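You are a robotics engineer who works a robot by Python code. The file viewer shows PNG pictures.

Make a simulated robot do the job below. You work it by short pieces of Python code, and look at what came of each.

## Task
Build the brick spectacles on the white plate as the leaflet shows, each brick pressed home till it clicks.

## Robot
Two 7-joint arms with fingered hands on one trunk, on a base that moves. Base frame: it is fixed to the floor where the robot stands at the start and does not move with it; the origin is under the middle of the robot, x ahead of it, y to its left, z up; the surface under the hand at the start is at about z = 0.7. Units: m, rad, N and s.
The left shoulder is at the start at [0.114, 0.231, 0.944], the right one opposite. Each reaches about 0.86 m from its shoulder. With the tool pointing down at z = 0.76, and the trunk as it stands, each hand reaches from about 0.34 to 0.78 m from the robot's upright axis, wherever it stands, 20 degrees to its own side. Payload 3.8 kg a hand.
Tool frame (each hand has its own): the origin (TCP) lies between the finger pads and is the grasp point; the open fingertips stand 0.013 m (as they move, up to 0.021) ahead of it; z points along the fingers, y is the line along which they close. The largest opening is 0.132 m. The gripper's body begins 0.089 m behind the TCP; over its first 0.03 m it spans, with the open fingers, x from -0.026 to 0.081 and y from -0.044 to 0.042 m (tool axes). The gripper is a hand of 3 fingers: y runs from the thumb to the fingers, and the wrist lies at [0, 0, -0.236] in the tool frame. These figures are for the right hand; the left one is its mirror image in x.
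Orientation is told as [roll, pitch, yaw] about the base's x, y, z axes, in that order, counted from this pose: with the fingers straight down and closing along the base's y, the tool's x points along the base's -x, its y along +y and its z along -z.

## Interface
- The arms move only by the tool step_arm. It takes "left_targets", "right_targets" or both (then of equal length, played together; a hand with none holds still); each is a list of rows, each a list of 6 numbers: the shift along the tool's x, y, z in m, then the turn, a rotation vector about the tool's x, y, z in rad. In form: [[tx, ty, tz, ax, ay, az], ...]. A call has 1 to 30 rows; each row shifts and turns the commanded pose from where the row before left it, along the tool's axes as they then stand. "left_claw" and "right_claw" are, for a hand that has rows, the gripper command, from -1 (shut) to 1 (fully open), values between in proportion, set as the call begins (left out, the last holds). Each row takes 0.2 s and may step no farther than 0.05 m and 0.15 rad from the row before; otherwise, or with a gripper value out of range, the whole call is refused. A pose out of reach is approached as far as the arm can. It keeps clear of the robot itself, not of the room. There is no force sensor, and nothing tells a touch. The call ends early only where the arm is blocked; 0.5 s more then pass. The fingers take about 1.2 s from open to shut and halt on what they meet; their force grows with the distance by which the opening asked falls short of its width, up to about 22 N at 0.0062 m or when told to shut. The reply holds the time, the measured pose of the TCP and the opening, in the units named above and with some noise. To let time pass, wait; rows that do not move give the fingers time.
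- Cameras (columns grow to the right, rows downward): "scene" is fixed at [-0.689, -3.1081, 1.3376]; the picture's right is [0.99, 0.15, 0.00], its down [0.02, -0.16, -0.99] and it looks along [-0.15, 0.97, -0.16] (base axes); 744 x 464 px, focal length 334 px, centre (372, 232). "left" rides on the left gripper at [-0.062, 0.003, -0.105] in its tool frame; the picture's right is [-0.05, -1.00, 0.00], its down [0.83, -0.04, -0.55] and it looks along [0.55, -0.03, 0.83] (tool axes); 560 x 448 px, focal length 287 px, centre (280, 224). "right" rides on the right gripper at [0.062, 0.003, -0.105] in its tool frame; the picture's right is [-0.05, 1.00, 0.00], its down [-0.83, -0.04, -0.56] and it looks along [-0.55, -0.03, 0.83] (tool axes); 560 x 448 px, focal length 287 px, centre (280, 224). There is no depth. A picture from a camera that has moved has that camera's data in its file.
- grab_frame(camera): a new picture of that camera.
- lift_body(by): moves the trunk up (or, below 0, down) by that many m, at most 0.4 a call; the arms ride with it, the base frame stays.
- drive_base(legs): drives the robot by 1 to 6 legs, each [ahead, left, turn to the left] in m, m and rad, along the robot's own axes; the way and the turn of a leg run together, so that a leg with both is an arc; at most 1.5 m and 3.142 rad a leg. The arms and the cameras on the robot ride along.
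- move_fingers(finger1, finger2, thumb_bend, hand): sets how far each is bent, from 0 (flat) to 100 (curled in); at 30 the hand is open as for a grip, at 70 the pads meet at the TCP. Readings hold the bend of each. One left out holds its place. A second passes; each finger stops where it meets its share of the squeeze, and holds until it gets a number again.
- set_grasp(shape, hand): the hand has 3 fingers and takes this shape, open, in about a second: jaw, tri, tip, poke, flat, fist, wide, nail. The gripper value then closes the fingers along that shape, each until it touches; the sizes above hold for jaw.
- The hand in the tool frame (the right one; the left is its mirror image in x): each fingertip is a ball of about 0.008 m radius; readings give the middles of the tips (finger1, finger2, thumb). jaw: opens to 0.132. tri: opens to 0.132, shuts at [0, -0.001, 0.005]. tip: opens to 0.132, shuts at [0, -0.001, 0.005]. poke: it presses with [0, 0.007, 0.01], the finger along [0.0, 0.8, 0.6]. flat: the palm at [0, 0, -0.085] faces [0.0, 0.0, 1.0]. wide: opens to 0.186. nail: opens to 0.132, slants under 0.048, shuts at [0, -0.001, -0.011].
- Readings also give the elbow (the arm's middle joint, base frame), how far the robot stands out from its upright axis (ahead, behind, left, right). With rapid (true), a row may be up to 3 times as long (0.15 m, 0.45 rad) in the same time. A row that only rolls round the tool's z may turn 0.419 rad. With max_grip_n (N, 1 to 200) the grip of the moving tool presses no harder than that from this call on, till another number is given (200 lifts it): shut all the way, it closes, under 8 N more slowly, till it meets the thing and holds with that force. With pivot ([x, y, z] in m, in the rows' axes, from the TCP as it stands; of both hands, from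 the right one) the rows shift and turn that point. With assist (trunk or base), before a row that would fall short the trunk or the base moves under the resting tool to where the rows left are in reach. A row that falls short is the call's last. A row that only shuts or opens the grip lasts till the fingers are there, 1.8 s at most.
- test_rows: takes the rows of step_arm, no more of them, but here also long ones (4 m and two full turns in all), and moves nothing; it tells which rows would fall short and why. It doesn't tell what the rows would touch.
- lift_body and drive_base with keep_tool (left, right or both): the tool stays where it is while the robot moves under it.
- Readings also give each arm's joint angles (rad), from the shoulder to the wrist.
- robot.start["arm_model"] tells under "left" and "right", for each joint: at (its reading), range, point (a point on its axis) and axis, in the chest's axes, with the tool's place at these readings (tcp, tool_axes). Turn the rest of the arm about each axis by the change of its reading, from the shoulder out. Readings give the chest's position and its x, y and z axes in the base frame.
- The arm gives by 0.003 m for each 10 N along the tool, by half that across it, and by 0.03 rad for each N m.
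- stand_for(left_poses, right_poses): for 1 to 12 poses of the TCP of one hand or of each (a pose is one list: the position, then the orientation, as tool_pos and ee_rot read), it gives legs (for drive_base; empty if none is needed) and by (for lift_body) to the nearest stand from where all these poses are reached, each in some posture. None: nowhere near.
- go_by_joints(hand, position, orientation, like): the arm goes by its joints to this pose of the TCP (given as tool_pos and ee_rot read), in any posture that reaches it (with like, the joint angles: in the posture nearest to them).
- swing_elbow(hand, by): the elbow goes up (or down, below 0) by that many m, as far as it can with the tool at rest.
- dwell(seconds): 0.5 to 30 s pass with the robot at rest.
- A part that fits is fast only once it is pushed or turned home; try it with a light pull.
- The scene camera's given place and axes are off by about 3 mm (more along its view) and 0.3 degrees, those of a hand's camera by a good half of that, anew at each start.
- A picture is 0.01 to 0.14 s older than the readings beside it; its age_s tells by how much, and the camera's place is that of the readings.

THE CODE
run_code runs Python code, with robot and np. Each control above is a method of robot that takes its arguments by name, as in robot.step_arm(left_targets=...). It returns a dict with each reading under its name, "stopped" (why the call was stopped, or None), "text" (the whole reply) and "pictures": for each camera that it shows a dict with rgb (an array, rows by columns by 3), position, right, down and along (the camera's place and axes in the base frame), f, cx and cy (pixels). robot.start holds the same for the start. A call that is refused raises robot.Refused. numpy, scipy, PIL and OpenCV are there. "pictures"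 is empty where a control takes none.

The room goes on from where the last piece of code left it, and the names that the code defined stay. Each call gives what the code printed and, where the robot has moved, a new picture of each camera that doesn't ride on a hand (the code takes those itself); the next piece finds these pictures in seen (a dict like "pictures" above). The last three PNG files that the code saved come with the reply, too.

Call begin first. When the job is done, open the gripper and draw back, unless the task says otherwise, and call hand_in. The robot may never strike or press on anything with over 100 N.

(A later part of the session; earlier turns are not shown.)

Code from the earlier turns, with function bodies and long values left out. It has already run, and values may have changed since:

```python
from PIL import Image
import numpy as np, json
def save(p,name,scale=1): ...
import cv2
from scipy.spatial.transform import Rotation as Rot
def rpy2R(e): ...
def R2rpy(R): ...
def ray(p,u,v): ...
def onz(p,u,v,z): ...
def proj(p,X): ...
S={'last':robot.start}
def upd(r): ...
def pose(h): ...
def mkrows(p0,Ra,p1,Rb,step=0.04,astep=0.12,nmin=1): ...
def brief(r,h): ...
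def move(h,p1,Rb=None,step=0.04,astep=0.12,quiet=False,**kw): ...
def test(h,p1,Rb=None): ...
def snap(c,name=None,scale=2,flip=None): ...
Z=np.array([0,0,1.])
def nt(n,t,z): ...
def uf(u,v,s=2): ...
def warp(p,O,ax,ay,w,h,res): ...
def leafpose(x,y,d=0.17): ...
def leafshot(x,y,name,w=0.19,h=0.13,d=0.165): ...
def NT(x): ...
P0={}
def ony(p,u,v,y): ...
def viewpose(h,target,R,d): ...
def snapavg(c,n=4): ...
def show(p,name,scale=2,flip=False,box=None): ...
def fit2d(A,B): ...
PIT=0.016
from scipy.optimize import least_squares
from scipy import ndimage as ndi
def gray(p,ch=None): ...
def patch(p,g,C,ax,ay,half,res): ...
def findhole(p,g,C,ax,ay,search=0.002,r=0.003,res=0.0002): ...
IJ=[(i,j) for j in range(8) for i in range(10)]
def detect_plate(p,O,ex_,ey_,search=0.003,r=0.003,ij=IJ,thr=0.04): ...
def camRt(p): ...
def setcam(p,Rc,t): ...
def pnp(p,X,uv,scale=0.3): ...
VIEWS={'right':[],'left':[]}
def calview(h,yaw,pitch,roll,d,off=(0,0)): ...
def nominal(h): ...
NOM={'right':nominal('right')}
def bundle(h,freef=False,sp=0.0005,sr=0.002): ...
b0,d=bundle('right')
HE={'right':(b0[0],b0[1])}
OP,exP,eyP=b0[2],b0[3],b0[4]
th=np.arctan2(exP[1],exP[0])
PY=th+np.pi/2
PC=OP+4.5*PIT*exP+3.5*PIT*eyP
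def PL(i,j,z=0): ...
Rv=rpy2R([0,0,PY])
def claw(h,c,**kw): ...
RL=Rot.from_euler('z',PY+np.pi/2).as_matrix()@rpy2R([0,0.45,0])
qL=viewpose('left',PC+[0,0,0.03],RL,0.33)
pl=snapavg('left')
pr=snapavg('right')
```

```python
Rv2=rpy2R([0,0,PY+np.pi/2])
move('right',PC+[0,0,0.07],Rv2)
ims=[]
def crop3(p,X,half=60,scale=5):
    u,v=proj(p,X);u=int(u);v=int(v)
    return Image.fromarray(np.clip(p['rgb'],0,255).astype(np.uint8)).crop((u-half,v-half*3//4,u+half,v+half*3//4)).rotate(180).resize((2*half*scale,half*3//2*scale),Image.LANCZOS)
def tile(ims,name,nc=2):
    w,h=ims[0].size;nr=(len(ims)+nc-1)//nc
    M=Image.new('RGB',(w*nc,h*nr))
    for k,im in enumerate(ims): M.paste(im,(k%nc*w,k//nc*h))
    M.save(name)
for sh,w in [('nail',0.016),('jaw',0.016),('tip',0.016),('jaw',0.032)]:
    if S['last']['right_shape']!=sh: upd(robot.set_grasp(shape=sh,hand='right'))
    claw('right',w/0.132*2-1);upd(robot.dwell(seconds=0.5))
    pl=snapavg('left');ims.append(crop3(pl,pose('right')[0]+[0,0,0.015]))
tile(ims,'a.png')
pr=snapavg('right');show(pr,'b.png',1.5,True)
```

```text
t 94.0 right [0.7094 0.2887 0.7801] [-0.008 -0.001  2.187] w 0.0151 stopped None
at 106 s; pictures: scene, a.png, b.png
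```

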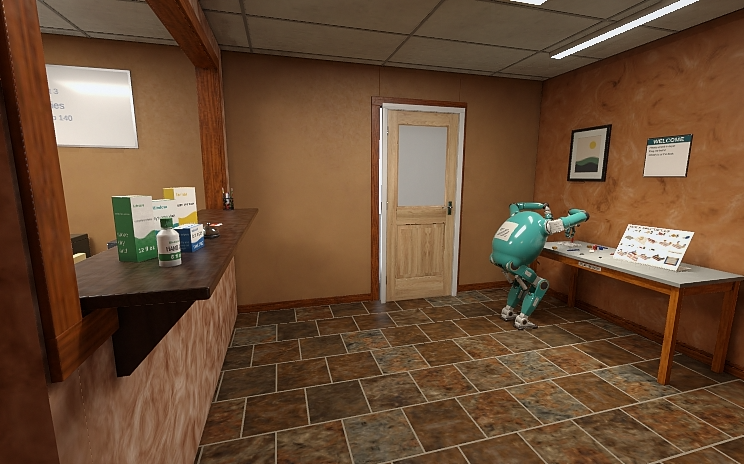

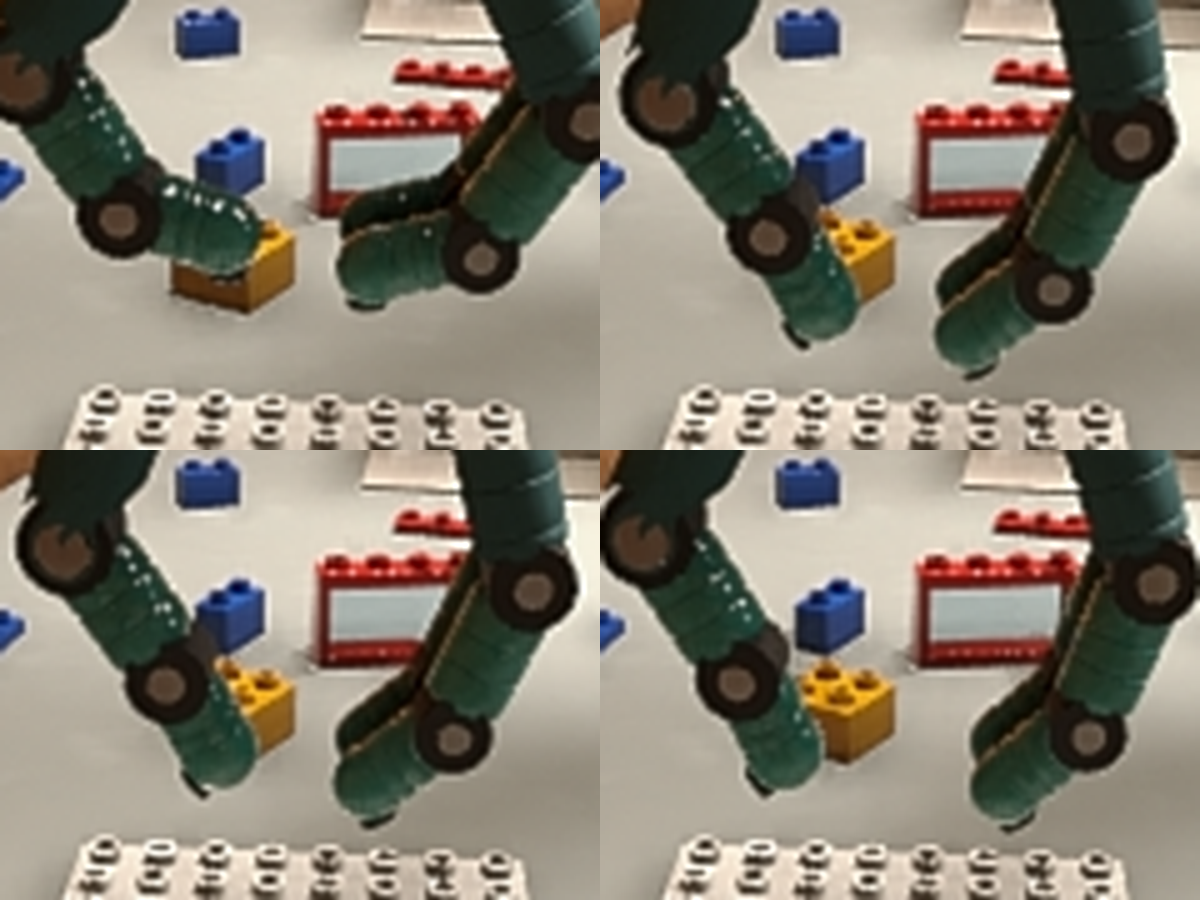

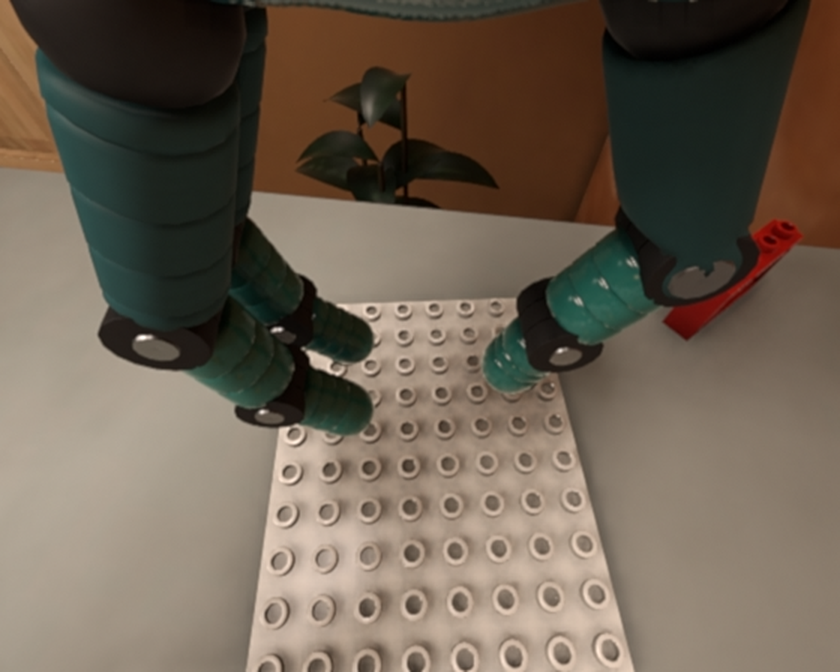

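```python
def camfromtool(p,h='right'):
    pt,Rt=p['tool'];tc,Rc=HE[h]
    return setcam(p,Rt@Rc,pt+Rt@tc)
def toolfromcam(p,h='right'):
    Rw,t=camRt(p);tc,Rc=HE[h];Rt=Rw@Rc.T
    return t-Rt@tc,Rt
HIDE=set()
def locate(p,h,search=0.004,verbose=False):
    q=camfromtool(p,h) if h in HE else p
    ij=[k for k in IJ if k not in HIDE]
    for s in (search,0.0012):
        D=detect_plate(q,OP,exP,eyP,search=s,r=0.0028,ij=ij,thr=0.08)
        X=OP+D[:,:1]*PIT*exP+D[:,1:2]*PIT*eyP
        q,res,x=pnp(q,X,D[:,2:4],1.0);q,res,x=pnp(q,X,D[:,2:4],0.2)
    q['D']=D;q['res']=res;q['nin']=int((np.linalg.norm(res,axis=1)<0.4).sum())
    if verbose: print(h,'studs',len(D),'in',q['nin'],'med',np.median(np.abs(res)).round(3))
    return q
def toP(X): X=np.asarray(X)-OP; return np.array([X@exP,X@eyP,X[2]])*1000
def nudge(h,dw,drot=(0,0,0),n=1,extra=0,pivot=None,**kw):
    p0,R=pose(h)
    row=[float(x) for x in list(R.T@np.array(dw)/n)+list(R.T@np.array(drot)/n)]
    if pivot is not None: kw['pivot']=[float(x) for x in pivot]
    r=upd(robot.step_arm(**{h+'_targets':[row]*n+[[0]*6]*extra},**kw))
    if r['stopped']: print('STOPPED',r['stopped'])
    return r
move('right',PC+[0,0,0.035],Rv2)
def meas():
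    upd(robot.dwell(seconds=0.5))
    q=locate(snapavg('right',2),'right');t,R=toolfromcam(q)
    return toP(t),(R2rpy(R)*1000),toP(pose('right')[0]),q['nin']
for d in [(0,0,0),(0,0,0)]+[(.3,0,0)]*4+[(-.3,0,0)]*4+[(0,.3,0)]*4+[(0,-.3,0)]*4+[(0,0,-1)]*4+[(0,0,1)]*4:
    nudge('right',(d[0]*exP+d[1]*eyP+d[2]*Z)/1000)
    a,b,c,n=meas();print(d,a.round(2),b.round(1),c.round(1),n)
```

```text
t 107.1 right [0.7111 0.2905 0.7445] [0.005 0.005 2.186] w 0.0306 stopped None
(0, 0, 0) [68.66 57.04 33.86] [  35.     1.7 2199.9] [71.1 57.4 35.9] 2
(0, 0, 0) [69.27 56.83 36.94] [  50.1   18.5 2194.8] [71.2 57.4 35.9] 1
(0.3, 0, 0) [70.73 58.18 35.52] [  76.   -22.4 2199.3] [71.2 57.4 35.9] 2
(0.3, 0, 0) [78.67 56.36 29.84] [   4.6  -73.9 2226.1] [74.2 57.4 34.7] 4
(0.3, 0, 0) [59.63 57.24 45.74] [  58.6  351.  2197.4] [74.  57.4 34.7] 3
(0.3, 0, 0) [76.41 60.46 34.7 ] [  74.2  -45.  2262.3] [72.9 56.3 35.3] 4
(-0.3, 0, 0) [74.95 52.18 46.8 ] [  13.6   69.2 2190.5] [72.8 56.3 35.3] 6
(-0.3, 0, 0) [74.7  55.49 37.1 ] [ -33.3   16.2 2245.3] [72.8 56.3 35.3] 3
(-0.3, 0, 0) [76.63 51.59 34.42] [   7.     1.3 2181.3] [72.3 55.3 33.6] 26
(-0.3, 0, 0) [76.64 51.56 34.38] [   6.6    1.4 2181.1] [72.4 55.2 33.6] 25
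(0, 0.3, 0) [75.69 52.04 34.64] [   6.8    3.1 2181.9] [72.  55.5 34.6] 26
(0, 0.3, 0) [75.83 52.14 34.68] [   7.4    3.6 2182.1] [72.1 55.5 34.6] 26
(0, 0.3, 0) [75.81 52.13 34.64] [   7.4    3.2 2182.3] [72.1 55.5 34.6] 27
(0, 0.3, 0) [69.89 57.52 33.85] [ -49.    20.4 2170.2] [71.6 57.3 34.3] 3
(0, -0.3, 0) [63.27 58.26 26.4 ] [  22.    29.3 2141.3] [71.7 57.3 34.3] 2
(0, -0.3, 0) [58.22 59.73 46.21] [ 105.4  375.1 2221.4] [71.7 57.3 34.3] 3
(0, -0.3, 0) [76.4  52.47 27.17] [ -81.8  -98.2 2207.4] [71.9 55.8 34.4] 3
(0, -0.3, 0) [74.54 55.14 33.19] [  10.9  -57.1 2198.5] [71.8 55.8 34.4] 2
(0, 0, -1) [68.39 50.96 38.16] [ -51.5   89.8 2168.2] [71.4 55.8 34.2] 4
(0, 0, -1) [75.93 51.54 32.46] [   6.9    3.2 2181.2] [73.6 55.1 32.3] 25
(0, 0, -1) [75.92 51.58 31.41] [   7.5    2.9 2182. ] [71.9 55.6 30.9] 26
(0, 0, -1) [74.71 58.76 44.46] [ 104.8   67.2 2251.6] [71.1 55.3 31.5] 5
(0, 0, 1) [75.16 67.56 47.87] [ 266.2   47.6 2272.3] [71.6 56.5 32.1] 3
(0, 0, 1) [79.68 70.32 33.93] [ 267.2 -150.5 2304.6] [72.2 55.3 33.2] 3
(0, 0, 1) [71.61 62.3  35.8 ] [ 108.8   62.  2276.4] [71.4 55.2 33.2] 3
(0, 0, 1) [64.02 51.06 52.33] [  24.7  283.3 2166.6] [71.7 55.5 34.5] 3
at 131 s; pictures: scene
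```

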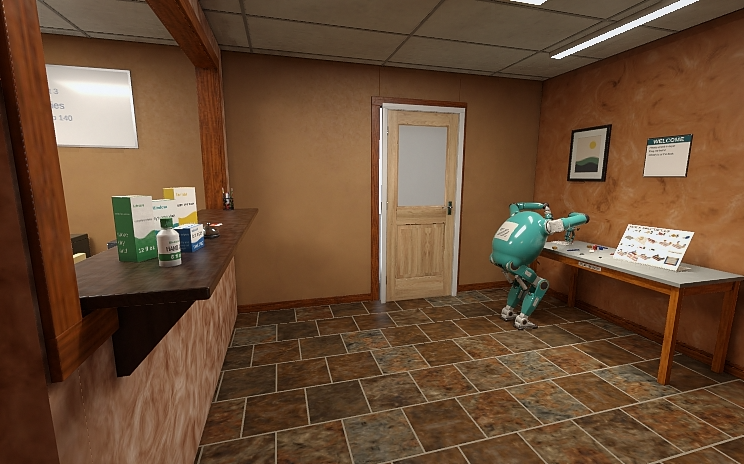

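```python
p=snapavg('right')
q=camfromtool(p)
print(q['position']-p['position'],Rot.from_matrix(camRt(q)[0]@camRt(p)[0].T).as_rotvec())
def rectshow(q,z=0,res=0.0003):
    W=warp(q,OP-0.016*exP-0.016*eyP+z*Z,exP,eyP,0.176,0.144,res).copy()
    for i,j in IJ: cv2.circle(W,(int((i+1)*PIT/res),int(W.shape[0]-(j+1)*PIT/res)),2,(255,0,0),-1)
    return Image.fromarray(W)
pl=snapavg('left')
tile([rectshow(q),rectshow(pl)],'a.png')
print(S['last']['text'])
```

```text
[-0.00265794 -0.00258451 -0.0012366 ] [ 0.00090089  0.00094027 -0.00081332]
t: 130.6
left_tool_pos: [0.5997, 0.4331, 0.8397]
left_ee_rot: [-0.004, 0.448, 2.18]
left_width: 0.1854
left_shape: wide
left_bend: [2.0, 2.0, 0.0]
left_fingertips: [[-0.0112, 0.1013, -0.0137], [0.0122, 0.1017, -0.0135], [-0.0002, -0.101, -0.0153]]
left_joint angles: [2.382, 1.611, -1.552, 1.77, -0.984, 1.278, 0.812]
left_elbow: [0.2425, 0.5579, 1.0308]
right_tool_pos: [0.7097, 0.2889, 0.7433]
right_ee_rot: [0.005, 0.005, 2.185]
right_width: 0.0306
right_shape: jaw
right_bend: [61.0, 61.0, 61.0]
right_fingertips: [[0.0128, 0.0238, 0.0044], [-0.0122, 0.0237, 0.0057], [0.0002, -0.0251, 0.004]]
right_joint angles: [2.34, 0.49, -1.471, 1.117, 1.759, -1.539, -2.197]
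right_elbow: [0.6783, -0.0051, 0.9838]
trunk travel left (down, up): [-0.225, 0.256]
robot x, y, heading: [0.2042, -0.0111, 0.435]
stands out: [0.658, 0.3, 0.573, 0.298]
chest position: [0.2633, 0.0184, 0.935]
chest axes: [[0.7298, 0.3362, -0.5953], [-0.4184, 0.9083, 0.0], [0.5407, 0.2491, 0.8035]]
at 131 s; pictures: a.png
```

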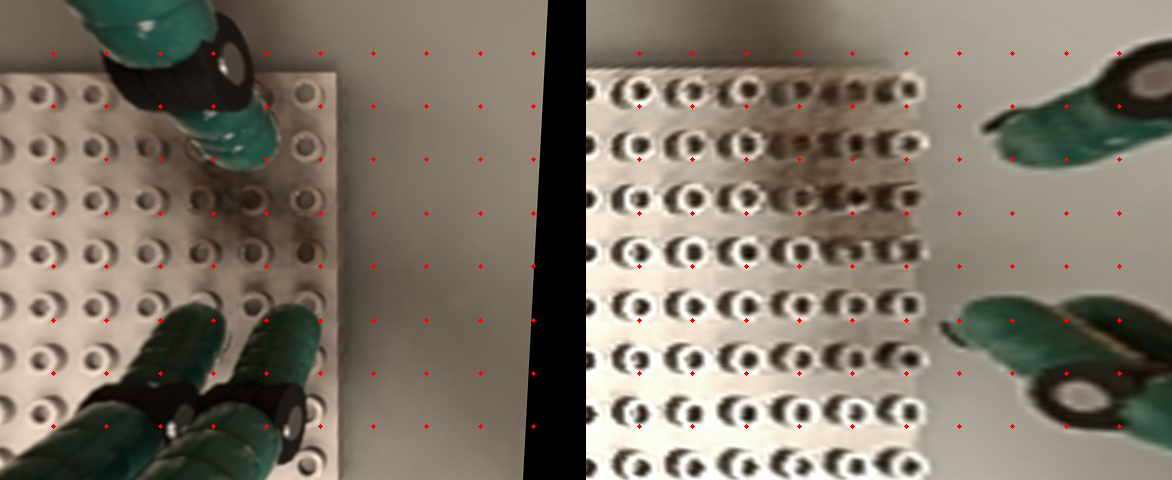

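```python
print(OP,exP,eyP,PC,PIT)
show(pl,'a.png',2,True);show(p,'b.png',1.5,True)
```

```text
[0.62302772 0.31546841 0.70881117] [ 0.57682335 -0.81686891  0.        ] [0.81686891 0.57682335 0.        ] [0.71030366 0.28895596 0.70881117] 0.016
at 131 s; pictures: a.png, b.png
```

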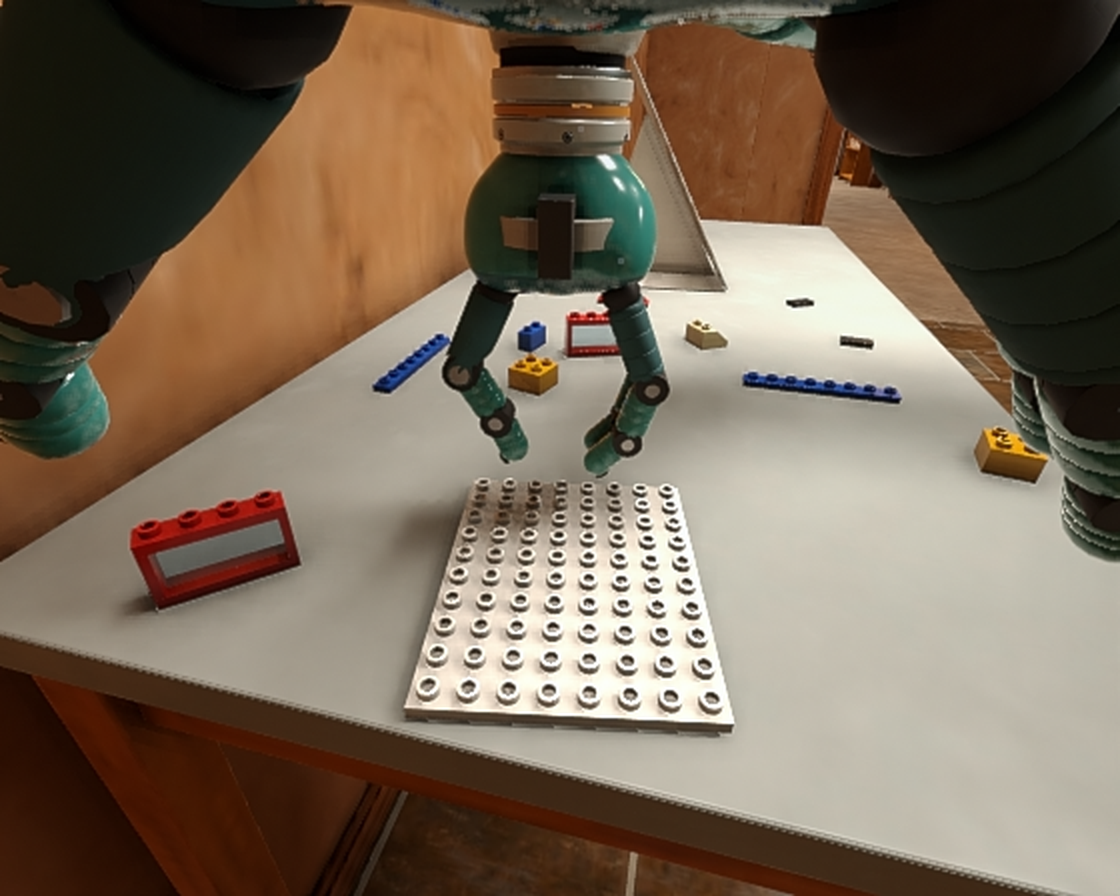

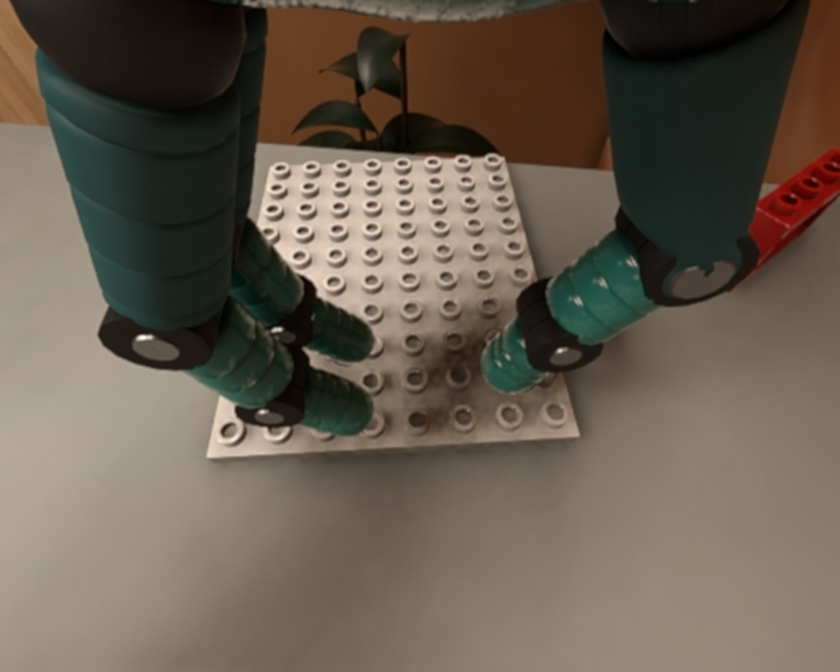

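```python
OP_old=OP.copy()
OP=OP-0.0683*exP-0.012*eyP
PC=OP+4.5*PIT*exP+3.5*PIT*eyP
move('right',pose('right')[0]+[0,0,0.05])
upd(robot.set_grasp(shape='wide',hand='right'))
# left hand backs off a little
move('left',pose('left')[0]-0.06*exP+[0,0,0.02])
V0=VIEWS['right'];VIEWS['right']=[]
for a in [(PY+1.57,0,0,0.24),(PY+1.0,0,0,0.22),(PY+0.5,0,0,0.23),(PY,0,0,0.22)]:
    calview('right',*a)
p=VIEWS['right'][-1]
tile([rectshow(camfromtool(VIEWS['right'][0])),rectshow(camfromtool(p))],'a.png')
print(NT(PC),NT(PL(-.5,7.5)),NT(PL(-.5,-.5)))
```

```text
t 131.5 right [0.7111 0.289  0.7956] [0.005 0.003 2.185] w 0.0306 stopped None
t 133.3 left [0.5647 0.4801 0.8577] [-0.005  0.451  2.184] w 0.1854 stopped None
80 0.044 [-0.0027 -0.0027 -0.0016 -0.0014 -0.0016 -0.0042] [ 2.43  0.55 -1.43  1.2   1.81 -1.61 -2.15]
80 0.052 [-0.0024 -0.0002 -0.     -0.002   0.0002 -0.0067] [ 2.45  0.55 -1.48  1.32  1.85 -1.55 -1.47]
80 0.047 [-0.0028 -0.0001 -0.0001 -0.0011 -0.002  -0.0066] [ 2.48  0.54 -1.48  1.39  1.88 -1.53 -0.88]
80 0.038 [-0.0018  0.0011 -0.     -0.0007  0.0008 -0.0041] [ 2.53  0.44 -1.55  1.31  1.93 -1.49 -0.38]
[0.74139911 0.03889324 0.70881117] [0.78869988 0.12977029 0.70881117] [0.66312167 0.10498895 0.70881117]
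at 140 s; pictures: scene, a.png
```

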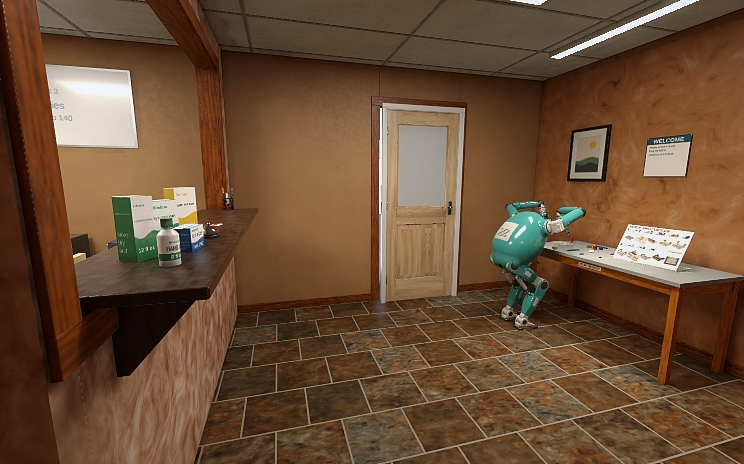

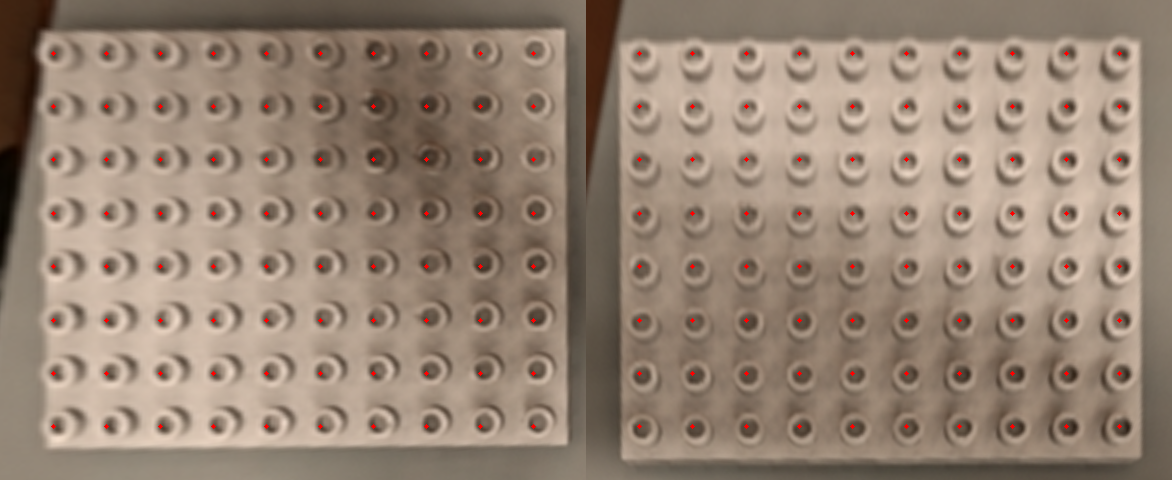

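```python
def refit_plate(qs):
    # qs: located pictures (camera pose relative to the present plate frame) with tool readings
    global OP,exP,eyP,th,PY,PC
    dy=[];A=[];B=[]
    for q in qs:
        t,R=toolfromcam(q);pt,Rt=q['tool']
        dy.append(Rot.from_matrix(Rt@R.T).as_rotvec());A.append(t);B.append(pt)
    dy=np.array(dy);a=dy[:,2].mean();Rz=Rot.from_euler('z',a).as_matrix()
    Os=np.array([b+Rz@(OP-t) for t,b in zip(A,B)])
    print('rot',dy.mean(0).round(4),'shift',(Os.mean(0)-OP).round(4),'sd',Os.std(0).round(4))
    OP=Os.mean(0);exP=Rz@exP;eyP=Rz@eyP;th=np.arctan2(exP[1],exP[0]);PY=th+np.pi/2;PC=OP+4.5*PIT*exP+3.5*PIT*eyP
refit_plate([locate(p,'right') for p in VIEWS['right']])
print(OP,PY)
Rv=rpy2R([0,0,PY]);Rv2=rpy2R([0,0,PY+np.pi/2])
move('right',PC+[0,0,0.04],Rv)
for d in [(0,0,0),(0,0,0)]+[(.3,0,0)]*4+[(-.3,0,0)]*4+[(0,.3,0)]*4+[(0,-.3,0)]*4+[(0,0,-1)]*4+[(0,0,1)]*4:
    nudge('right',(d[0]*exP+d[1]*eyP+d[2]*Z)/1000)
    a,b,c,n=meas();print(d,a.round(2),b.round(1),c.round(1),n)
```

```text
rot [ 0.0016 -0.0005  0.0051] shift [ 0.0004 -0.0009 -0.0001] sd [0.0004 0.0002 0.0006]
[0.5741992  0.36342567 0.70868742] 0.6198988950484815
t 140.9 right [0.6614 0.337  0.7483] [-0.002  0.001  0.619] w 0.1857 stopped None
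(0, 0, 0) [73.42 56.76 38.8 ] [ -2.   -2.7 619. ] [73.6 58.3 38.4] 80
(0, 0, 0) [73.5  56.83 38.93] [ -2.   -2.1 619. ] [73.7 58.3 38.5] 79
(0.3, 0, 0) [73.47 56.8  38.9 ] [ -2.1  -2.2 619. ] [73.7 58.3 38.5] 79
(0.3, 0, 0) [73.44 56.78 38.88] [ -2.1  -2.4 618.9] [73.7 58.2 38.5] 80
(0.3, 0, 0) [73.45 56.79 38.9 ] [ -2.1  -2.4 619. ] [73.7 58.2 38.5] 80
(0.3, 0, 0) [73.45 56.79 38.89] [ -2.2  -2.3 619. ] [73.7 58.2 38.5] 80
(-0.3, 0, 0) [73.45 56.78 38.9 ] [ -2.   -2.4 619. ] [73.7 58.2 38.5] 80
(-0.3, 0, 0) [73.46 56.8  38.9 ] [ -2.1  -2.3 619. ] [73.7 58.2 38.5] 80
(-0.3, 0, 0) [73.45 56.79 38.89] [ -2.2  -2.3 619. ] [73.7 58.2 38.5] 80
(-0.3, 0, 0) [72.05 56.33 39.94] [ -2.5  -2.6 618.8] [72.2 56.2 40.2] 80
(0, 0.3, 0) [72.05 56.33 39.88] [ -2.5  -2.2 618.9] [72.2 56.2 40.2] 80
(0, 0.3, 0) [72.56 57.2  39.81] [ -1.9  -2.5 619. ] [72.5 56.4 41.4] 80
(0, 0.3, 0) [72.52 57.18 39.85] [ -2.   -2.6 619.1] [72.5 56.4 41.4] 80
(0, 0.3, 0) [72.55 57.2  39.85] [ -2.   -2.7 619. ] [72.5 56.4 41.4] 80
(0, -0.3, 0) [72.56 57.21 39.86] [ -2.2  -2.6 619. ] [72.5 56.5 41.4] 80
(0, -0.3, 0) [72.54 57.2  39.85] [ -2.1  -2.6 619. ] [72.5 56.4 41.4] 80
(0, -0.3, 0) [72.05 56.32 39.89] [ -2.6  -2.2 618.8] [72.5 55.5 40.3] 80
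(0, -0.3, 0) [72.08 56.33 39.85] [ -2.5  -2.2 618.8] [72.5 55.6 40.2] 80
(0, 0, -1) [72.34 56.82 39.37] [ -2.3  -2.8 619.2] [71.9 56.8 39.2] 80
(0, 0, -1) [72.39 56.8  38.35] [ -1.8  -3.2 619. ] [72.  55.7 38.6] 80
(0, 0, -1) [72.32 56.76 37.29] [ -2.3  -2.7 619.1] [72.3 55.1 38.3] 80
(0, 0, -1) [72.35 56.75 36.24] [ -1.8  -2.3 619.1] [72.4 56.5 36.9] 79
(0, 0, 1) [71.5  56.24 36.69] [ -1.9  -2.5 619.1] [73.  56.9 36.5] 80
(0, 0, 1) [71.54 56.27 37.71] [ -1.8  -2.5 618.9] [71.2 56.9 38.3] 80
(0, 0, 1) [72.46 55.82 38.78] [ -1.9  -2.8 619.1] [73.  56.1 38.9] 80
(0, 0, 1) [71.49 56.27 39.77] [ -2.3  -2.5 619. ] [71.1 55.7 40.7] 80
at 164 s; pictures: scene
```

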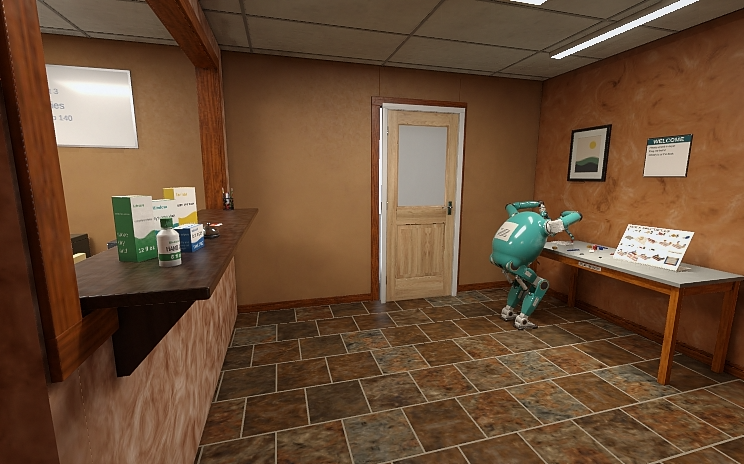

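```python
def measB():
    q=locate(snapavg('right',1),'right',search=0.003);t,R=toolfromcam(q)
    return t*1000,R2rpy(R)*1000
t0,e0=measB();cum=np.zeros(3);cr=np.zeros(3)
seq=[((.25,0,0),(0,0,0))]*9+[((-.25,0,0),(0,0,0))]*9+[((0,.25,0),(0,0,0))]*9+[((0,-.25,0),(0,0,0))]*9+[((0,0,0),(0,0,3))]*7+[((0,0,0),(0,0,-3))]*7+[((0,0,0),(3,0,0))]*6+[((0,0,0),(-3,0,0))]*6
last=None
for d,a in seq:
    r=nudge('right',np.array(d)/1000,np.array(a)/1000,extra=1);cum+=d;cr+=a
    t,e=measB();cur=np.r_[t-t0,(e-e0)/5]
    if last is None or np.abs(cur-last).max()>0.2: print(cum,cr,'->',(t-t0).round(2),(e-e0).round(1))
    last=cur
print(t0,e0,S['last']['t'])
```

```text
[0.25 0.   0.  ] [0. 0. 0.] -> [1.15 0.13 0.09] [ 0.4 -0.5 -0.1]
[1.75 0.   0.  ] [0. 0. 0.] -> [2.23 0.24 0.11] [ 0.5 -0.7 -0.1]
[2. 0. 0.] [0. 0. 0.] -> [ 2.17 -0.71  0.04] [ 0.2 -0.1  0.5]
[2.25 0.   0.  ] [0. 0. 0.] -> [ 2.38 -0.76  0.03] [ 0.5  0.3 -0.1]
[1.75 0.   0.  ] [0. 0. 0.] -> [2.2  0.19 0.72] [-0.  -0.1  0.3]
[1.5 0.  0. ] [0. 0. 0.] -> [2.24 0.17 0.2 ] [ 0.6 -0.7  0. ]
[1.25 0.   0.  ] [0. 0. 0.] -> [ 1.    0.07 -0.16] [-0.2  0.5  0.1]
[1. 0. 0.] [0. 0. 0.] -> [ 1.32 -0.93  0.14] [ 0.3  0.  -0.1]
[0.25 0.   0.  ] [0. 0. 0.] -> [ 1.    0.12 -0.96] [0.2 0.3 0.3]
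[0. 0. 0.] [0. 0. 0.] -> [ 0.4  -0.73 -0.54] [ 0.4 -0.5 -0.2]
[0.   0.75 0.  ] [0. 0. 0.] -> [ 0.22  0.28 -0.72] [ 0.3 -0.2  0.1]
[0.  1.5 0. ] [0. 0. 0.] -> [ 0.24  1.23 -0.61] [ 0.2 -0.8 -0.4]
[0.   1.75 0.  ] [0. 0. 0.] -> [ 0.06  1.28 -0.74] [ 0.2  0.2 -0. ]
[0. 2. 0.] [0. 0. 0.] -> [-0.14  1.32  0.24] [0.1 0.3 0.2]
[0. 2. 0.] [0. 0. 0.] -> [0.   0.59 0.31] [ 0.4 -0.6  0.1]
[0.  0.5 0. ] [0. 0. 0.] -> [ 0.08 -0.38  0.3 ] [-0.1 -0.1  0.1]
[0. 0. 0.] [0. 0. 3.] -> [ 0.11 -0.3   0.39] [ 0.2 -0.2  8.5]
[0. 0. 0.] [0. 0. 9.] -> [ 0.36 -1.4   0.33] [ 0.1 -0.4  8.3]
[0. 0. 0.] [ 0.  0. 12.] -> [ 0.33 -1.36  0.38] [ 0.4 -0.7 17.7]
[0. 0. 0.] [ 0.  0. 21.] -> [ 0.5  -1.44 -0.67] [ 0.4 -0.3 25.5]
[0. 0. 0.] [ 0.  0. 18.] -> [ 0.09 -0.37  0.29] [ 0.6 -0.4 19.5]
[0. 0. 0.] [ 0.  0. 15.] -> [ 0.04 -0.32  0.25] [ 0.7 -0.5 17.7]
[0. 0. 0.] [0. 0. 9.] -> [ 0.09 -0.32  0.21] [0.3 0.2 8.5]
[0. 0. 0.] [0. 0. 0.] -> [ 0.72 -0.83 -0.39] [ 0.  -0.2 -0.3]
[0. 0. 0.] [3. 0. 0.] -> [ 0.59 -0.69 -0.15] [ 0.3 -0.2  0. ]
[0. 0. 0.] [6. 0. 0.] -> [ 0.81 -0.67  0.04] [ 7.6 -4.8 -0.4]
[0. 0. 0.] [15.  0.  0.] -> [ 0.48 -0.46 -0.06] [16.  -8.6  0.6]
[0. 0. 0.] [9. 0. 0.] -> [ 0.43 -0.59 -0.19] [ 7.7 -3.6 -0.2]
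[0. 0. 0.] [3. 0. 0.] -> [ 0.16 -0.52  0.93] [ 1.  -0.1  0.9]
[0. 0. 0.] [0. 0. 0.] -> [ 0.34 -0.6   0.93] [-0.  -0.   0.5]
[661.53501049 337.92791197 748.45600312] [ -2.29429731  -2.47508174 619.00845966] 196.1
at 196 s; pictures: scene
```

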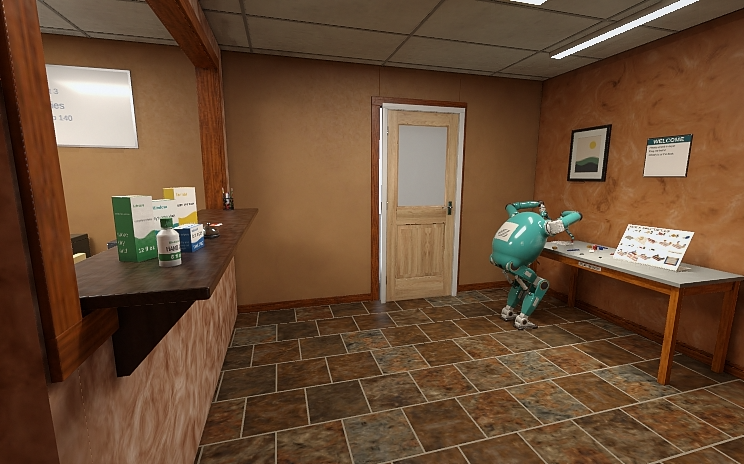

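```python
DIM=dict(gap=0.0002,HB=0.0192,HP=0.0064,HS=0.0034,RS=0.0048,RH=0.00275,lip=0.0034)
def spec(kind):
    nx,ny,h={'slope':(2,2,DIM['HB']),'win':(4,1,2*DIM['HB']),'or':(2,2,DIM['HB']),'b2':(1,2,DIM['HB']),'b8':(1,8,DIM['HP']),'red':(4,1,DIM['HP']),'tile':(2,1,DIM['HP']),'plate':(10,8,DIM['HP'])}[kind]
    return nx,ny,h
def model(kind,ds=0.001):
    nx,ny,h=spec(kind);a=nx*PIT/2-DIM['gap']/2;b=ny*PIT/2-DIM['gap']/2
    prof=[(-b,0),(b,0),(b,h),(0,h),(-b,DIM['lip'])] if kind=='slope' else [(-b,0),(b,0),(b,h),(-b,h)]
    studs=[] if kind=='tile' else [((i-(nx-1)/2)*PIT,(j-(ny-1)/2)*PIT) for i in range(nx) for j in range(ny) if not(kind=='slope' and j==0)]
    n=len(prof);fn=[]
    for k in range(n):
        d=np.subtract(prof[(k+1)%n],prof[k]);d/=np.linalg.norm(d);fn.append(np.array([0,d[1],-d[0]]))
    E=[]
    for k in range(n):
        y,z=prof[k];y2,z2=prof[(k+1)%n]
        E.append(((-a,y,z),(a,y,z),fn[k-1],fn[k]))
        for s in(-1,1): E.append(((s*a,y,z),(s*a,y2,z2),fn[k],np.array([s,0,0.])))
    P=[];Tn=[];N1=[];N2=[];G=[]
    for e,(A,B,n1,n2) in enumerate(E):
        A=np.array(A);B=np.array(B);L=np.linalg.norm(B-A)
        m=max(2,min(40,int(L/ds)));mg=min(0.0012,L/3)
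        for s in np.linspace(mg,L-mg,m): P.append(A+(B-A)*s/L);Tn.append((B-A)/L);N1.append(n1);N2.append(n2);G.append(e)
    for k,(x,y) in enumerate(studs):
        for t in np.arange(20)*2*np.pi/20:
            P.append([x+DIM['RH']*np.cos(t),y+DIM['RH']*np.sin(t),h+DIM['HS']]);Tn.append([-np.sin(t),np.cos(t),0]);N1.append(Z);N2.append(Z);G.append(100+k)
    planes=[(fn[k],fn[k]@np.array([0,*prof[k]])) for k in range(n)]+[(np.array([s,0,0.]),a) for s in(-1,1)]
    return dict(kind=kind,P=np.array(P),T=np.array(Tn),N1=np.array(N1),N2=np.array(N2),G=np.array(G),studs=np.array(studs).reshape(-1,2),h=h,E=E,planes=planes)
def Rbrick(psi): return Rot.from_euler('z',psi-np.pi/2).as_matrix()
def occ_convex(M,R,t,cam,X,grow=0.0005):
    c=R.T@(cam-t);Y=(X-t)@R;d=Y-c;lo=np.zeros(len(X));hi=np.ones(len(X))
    for n,o in M['planes']:
        den=d@n;num=o+grow-c@n
        with np.errstate(divide='ignore',invalid='ignore'): s=num/den
        lo=np.where(den<0,np.maximum(lo,s),lo);hi=np.where(den>0,np.minimum(hi,s),hi)
    return lo<hi
def occ_studs(M,R,t,cam,X,grow=0.0006):
    c=R.T@(cam-t);Y=(X-t)@R;d=c-Y;o=np.zeros(len(X),bool)
    for z in M['h']+DIM['HS']*np.array([0.05,.25,.5,.75,1.0]):
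        s=(z-Y[:,2])/d[:,2];Q=Y+d*s[:,None]
        for st in M['studs']: o|=(s>1e-5)&(s<1)&(np.hypot(Q[:,0]-st[0],Q[:,1]-st[1])<DIM['RS']+grow)
    return o
def fingermask(p):
    if 'fm' not in p:
        a=np.asarray(p['rgb'],np.float32);m=(a[...,1]>a[...,0]*1.12+2)&(a[...,1]>a[...,2]*0.9)
        m=ndi.binary_opening(m,iterations=1);m=ndi.binary_fill_holes(ndi.binary_closing(m,iterations=2))
        p['fm']=ndi.binary_dilation(m,iterations=3)
    return p['fm']
def visible(M,R,t,p,others=()):
    X=M['P']@R.T+t;v=p['position']-X;v/=np.linalg.norm(v,axis=1,keepdims=True);vl=v@R
    d1=(M['N1']*vl).sum(1);d2=(M['N2']*vl).sum(1)
    ok=(d1>0.02)|(d2>0.02)
    ok&=~((np.minimum(d1,d2)>0)&(np.minimum(d1,d2)<0.1))
    ok&=~occ_studs(M,R,t,p['position'],X)
    for M2,R2,t2 in others: ok&=~occ_convex(M2,R2,t2,p['position'],X+v*0.002)&~occ_studs(M2,R2,t2,p['position'],X+v*0.002)
    uv=proj(p,X);ok&=(uv[:,0]>6)&(uv[:,0]<554)&(uv[:,1]>6)&(uv[:,1]<442)&((X-p['position'])@p['along']>0.02)
    ui=np.clip(uv.astype(int),0,[559,447]);ok&=~fingermask(p)[ui[:,1],ui[:,0]]
    tn=proj(p,X+M['T']@R.T*1e-4)-uv;tn/=np.linalg.norm(tn,axis=1,keepdims=True)+1e-12
    return ok,uv,np.stack([tn[:,1],-tn[:,0]],1)
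def grads(p,sig):
    key='g%.1f'%sig
    if key not in p:
        a=np.asarray(p['rgb'],np.float32)
        p[key]=(ndi.gaussian_filter(a,(sig,sig,0),order=(0,1,0)),ndi.gaussian_filter(a,(sig,sig,0),order=(1,0,0)))
    return p[key]
def gsample(p,sig,uv,nr):
    gx,gy=grads(p,sig);sh=uv.shape[:-1];u=(uv[...,0]-.5).astype(np.float32).reshape(sh[0],-1);v=(uv[...,1]-.5).astype(np.float32).reshape(sh[0],-1)
    a=cv2.remap(gx,u,v,cv2.INTER_CUBIC).reshape(*sh,3);b=cv2.remap(gy,u,v,cv2.INTER_CUBIC).reshape(*sh,3)
    return np.linalg.norm(a*nr[...,0:1]+b*nr[...,1:2],axis=-1)
def coarse(M,R,t,ps,dxy=0.005,dyaw=0.2,dz=0,st=0.001,others=()):
    best=(-1,)
    offs=np.array([(x,y,z) for x in np.arange(-dxy,dxy+1e-6,st) for y in np.arange(-dxy,dxy+1e-6,st) for z in np.arange(-dz,dz+1e-6,st)])
    for a in np.arange(-dyaw,dyaw+1e-6,0.04):
        R2=Rot.from_euler('z',a).as_matrix()@R;sc=0
        for p in ps:
            ok,uv,nr=visible(M,R2,t,p,others)
            if ok.sum()<3: continue
            X=M['P'][ok]@R2.T+t
            sc=sc+np.sqrt(gsample(p,1.2,proj(p,X[None]+offs[:,None]),nr[ok][None])).mean(1)
        k=np.argmax(sc)
        if sc[k]>best[0]: best=(sc[k],R2,t+offs[k])
    return best[1],best[2]
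def edgeobs(M,R,t,p,rng,others=()):
    ok,uv,nr=visible(M,R,t,p,others);idx=np.where(ok)[0]
    if len(idx)==0: return idx,np.zeros((0,2)),np.zeros((0,2)),np.zeros(0)
    uv=uv[ok];nr=nr[ok];s=np.arange(-rng-.25,rng+.26,0.25)
    g=gsample(p,0.7,uv[:,None]+nr[:,None]*s[None,:,None],nr[:,None])
    pk=np.zeros_like(g,bool);pk[:,1:-1]=(g[:,1:-1]>=g[:,:-2])&(g[:,1:-1]>g[:,2:])
    sc=np.where(pk,np.sqrt(g)*np.exp(-0.5*(s/rng)**2*1.5),0);k=np.clip(sc.argmax(1),1,len(s)-2);r=np.arange(len(k))
    den=g[r,k-1]-2*g[r,k]+g[r,k+1];off=np.clip(0.5*(g[r,k-1]-g[r,k+1])/np.where(den<0,den,-1),-1,1)
    w=np.where(sc.max(1)>0,np.clip((g[r,k]-1.0)/6,0,1),0);good=w>0
    return idx[good],(uv+nr*(s[k]+off*.25)[:,None])[good],nr[good],w[good]
def refine(M,R,t,ps,sig=(0.01,0.01,0.01,0.1,0.1,0.3),rngs=(3,2,1.5,1.2),others=(),prior=None):
    Rp,tp=prior if prior else (R,t);sig=np.array(sig)
    for rng in rngs:
        O=[edgeobs(M,R,t,p,rng,others) for p in ps]
        def f(x):
            R2=Rot.from_rotvec(x[3:]).as_matrix()@R;t2=t+x[:3];out=[]
            for p,(idx,uv,nr,w) in zip(ps,O):
                e=((proj(p,M['P'][idx]@R2.T+t2)-uv)*nr).sum(1);c=rng/4
                out.append(np.sign(e)*c*np.sqrt(np.log1p((e/c)**2))*np.sqrt(w)/0.6)
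            out.append(np.r_[t2-tp,Rot.from_matrix(R2@Rp.T).as_rotvec()]/sig)
            return np.concatenate(out)
        s=least_squares(f,np.zeros(6),x_scale=[1e-3]*3+[2e-2]*3)
        R=Rot.from_rotvec(s.x[3:]).as_matrix()@R;t=t+s.x[:3]
    sd=np.sqrt(np.diag(np.linalg.inv(s.jac.T@s.jac)))
    es=[((proj(p,M['P'][idx]@R.T+t)-uv)*nr).sum(1) for p,(idx,uv,nr,w) in zip(ps,O)]
    return R,t,dict(sd=sd,n=[len(e) for e in es],med=[round(float(np.median(np.abs(e))),2) if len(e) else None for e in es])
def overlay(p,items,center=None,half=60,scale=5,others=(),draw=True):
    if center is None: center=items[0][2]+items[0][1][:,2]*items[0][0]['h']/2
    u,v=proj(p,center);u0=int(u)-half;v0=int(v)-half*3//4
    im=Image.fromarray(np.clip(p['rgb'],0,255).astype(np.uint8)).crop((u0,v0,u0+2*half,v0+half*3//2)).resize((int(2*half*scale),int(half*3//2*scale)),Image.BICUBIC)
    a=np.array(im)
    if draw:
      for k,(M,R,t) in enumerate(items):
        ok,uv,nr=visible(M,R,t,p,others)
        for x,y in (uv[ok]-[u0,v0])*scale-.5: cv2.circle(a,(int(round(x)),int(round(y))),1,[(0,255,0),(255,0,255),(0,255,255)][k%3],-1)
    return Image.fromarray(a).rotate(180)
def yawof(R): return np.arctan2(R[1,1],R[0,1])
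MD={k:model(k) for k in ['slope','win','or','b2','b8','red','tile','plate']}
ZT=OP[2]-DIM['HS']-DIM['HP'];print('table z',ZT)
# first guess for the slope from the overview
move('right',pose('right')[0]+[0,0,0.07])
Rs=rpy2R([0,0,0.9])
test('right',viewpose('right',P0['tan'],Rs,0.19),Rs)
move('right',viewpose('right',P0['tan'],Rs,0.19)+[0,0,0.05],Rs)
move('right',viewpose('right',P0['tan'],Rs,0.19),Rs);upd(robot.dwell(seconds=0.5))
p=camfromtool(snapavg('right'));show(p,'a.png',2,True)
```

```text
table z 0.6988874219498785
t 197.0 right [0.6632 0.3394 0.8188] [ 0.    -0.003  0.619] w 0.1857 stopped None
every row is in reach
right fingertips at the last pose, as now bent (base frame): [[0.645, -0.01, 0.782], [0.66, 0.009, 0.782], [0.813, -0.126, 0.785]]
t 199.9 right [ 0.7333 -0.0639  0.8188] [0.001 0.004 0.902] w 0.1857 stopped None
t 200.8 right [ 0.7328 -0.0605  0.7692] [-0.001  0.003  0.903] w 0.1857 stopped None
at 201 s; pictures: scene, a.png
```

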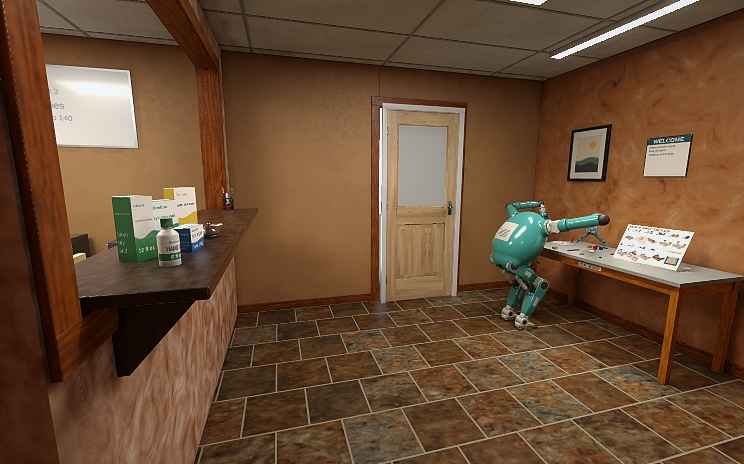

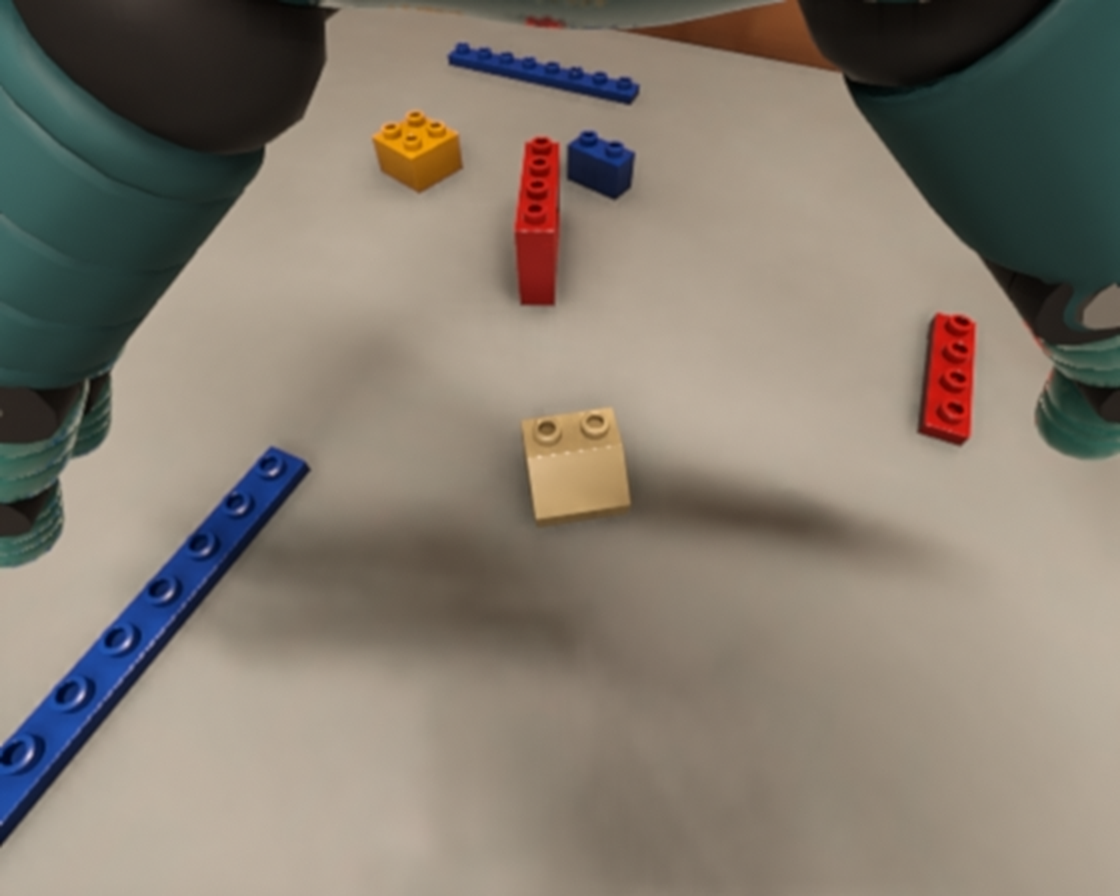

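```python
def guess(p,kind,uvA,uvB,zrel=None,s=2):
    # two end studs in the flipped picture, along the brick's long row
    M=MD[kind];z=ZT+M['h']+(DIM['HS'] if kind!='tile' else 0)
    A=onz(p,*uf(*uvA,s),z);B=onz(p,*uf(*uvB,s),z);a=np.arctan2(*(B-A)[1::-1]);c=(A+B)/2;c[2]=ZT
    psi=a if kind in('b2','b8') else a+np.pi/2
    R=Rbrick(psi)
    if kind=='slope': c=c-R[:,1]*0.008
    if kind=='or': c=c+R[:,1]*0.008
    return R,c
def look(h='right',n=3):
    upd(robot.dwell(seconds=0.5));p=snapavg(h,n)
    return camfromtool(p,h) if h in HE else p
R,t=guess(p,'slope',(547,429),(595,422))
ps_=[p]
for yaw in (1.9,0.1):
    Rs=rpy2R([0,0,yaw]);move('right',viewpose('right',t+[0,0,0.01],Rs,0.2),Rs);ps_.append(look())
ims=[]
for q in ps_:
    R1,t1=coarse(MD['slope'],R,t,[q],0.003,0.08)
    R1,t1,inf=refine(MD['slope'],R1,t1,[q],sig=(.01,.01,.01,.003,.003,.3));print(t1.round(4),yawof(R1).round(3),inf)
    ims.append(overlay(q,[(MD['slope'],R1,t1)],half=40,scale=7))
R1,t1,inf=refine(MD['slope'],R1,t1,ps_,sig=(.01,.01,.01,.003,.003,.3));print(t1.round(4),yawof(R1).round(3),inf)
tile(ims,'a.png')
```

```text
t 203.5 right [ 0.7747 -0.08    0.7693] [-0.002 -0.004  1.9  ] w 0.1857 stopped None
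t 207.4 right [ 0.7146 -0.035   0.7714] [-0.002  0.001  0.096] w 0.1857 stopped None
[ 0.7641 -0.0302  0.6942] 1.028 {'sd': array([0.0002834 , 0.00028973, 0.00056633, 0.00292773, 0.00288713, 0.00652272]), 'n': [246], 'med': [0.33]}
[ 0.7609 -0.0303  0.6976] 1.012 {'sd': array([0.00008005, 0.00027548, 0.00042572, 0.00286173, 0.00276009, 0.00478443]), 'n': [268], 'med': [0.27]}
[ 0.7648 -0.0322  0.6966] 1.037 {'sd': array([0.00036845, 0.00007395, 0.00054363, 0.00284346, 0.0028603 , 0.00568946]), 'n': [267], 'med': [0.39]}
[ 0.7636 -0.0325  0.698 ] 1.037 {'sd': array([0.00007473, 0.00006185, 0.00010713, 0.00270598, 0.00268858, 0.00400278]), 'n': [180, 229, 275], 'med': [0.82, 0.53, 0.36]}
at 208 s; pictures: scene, a.png
```

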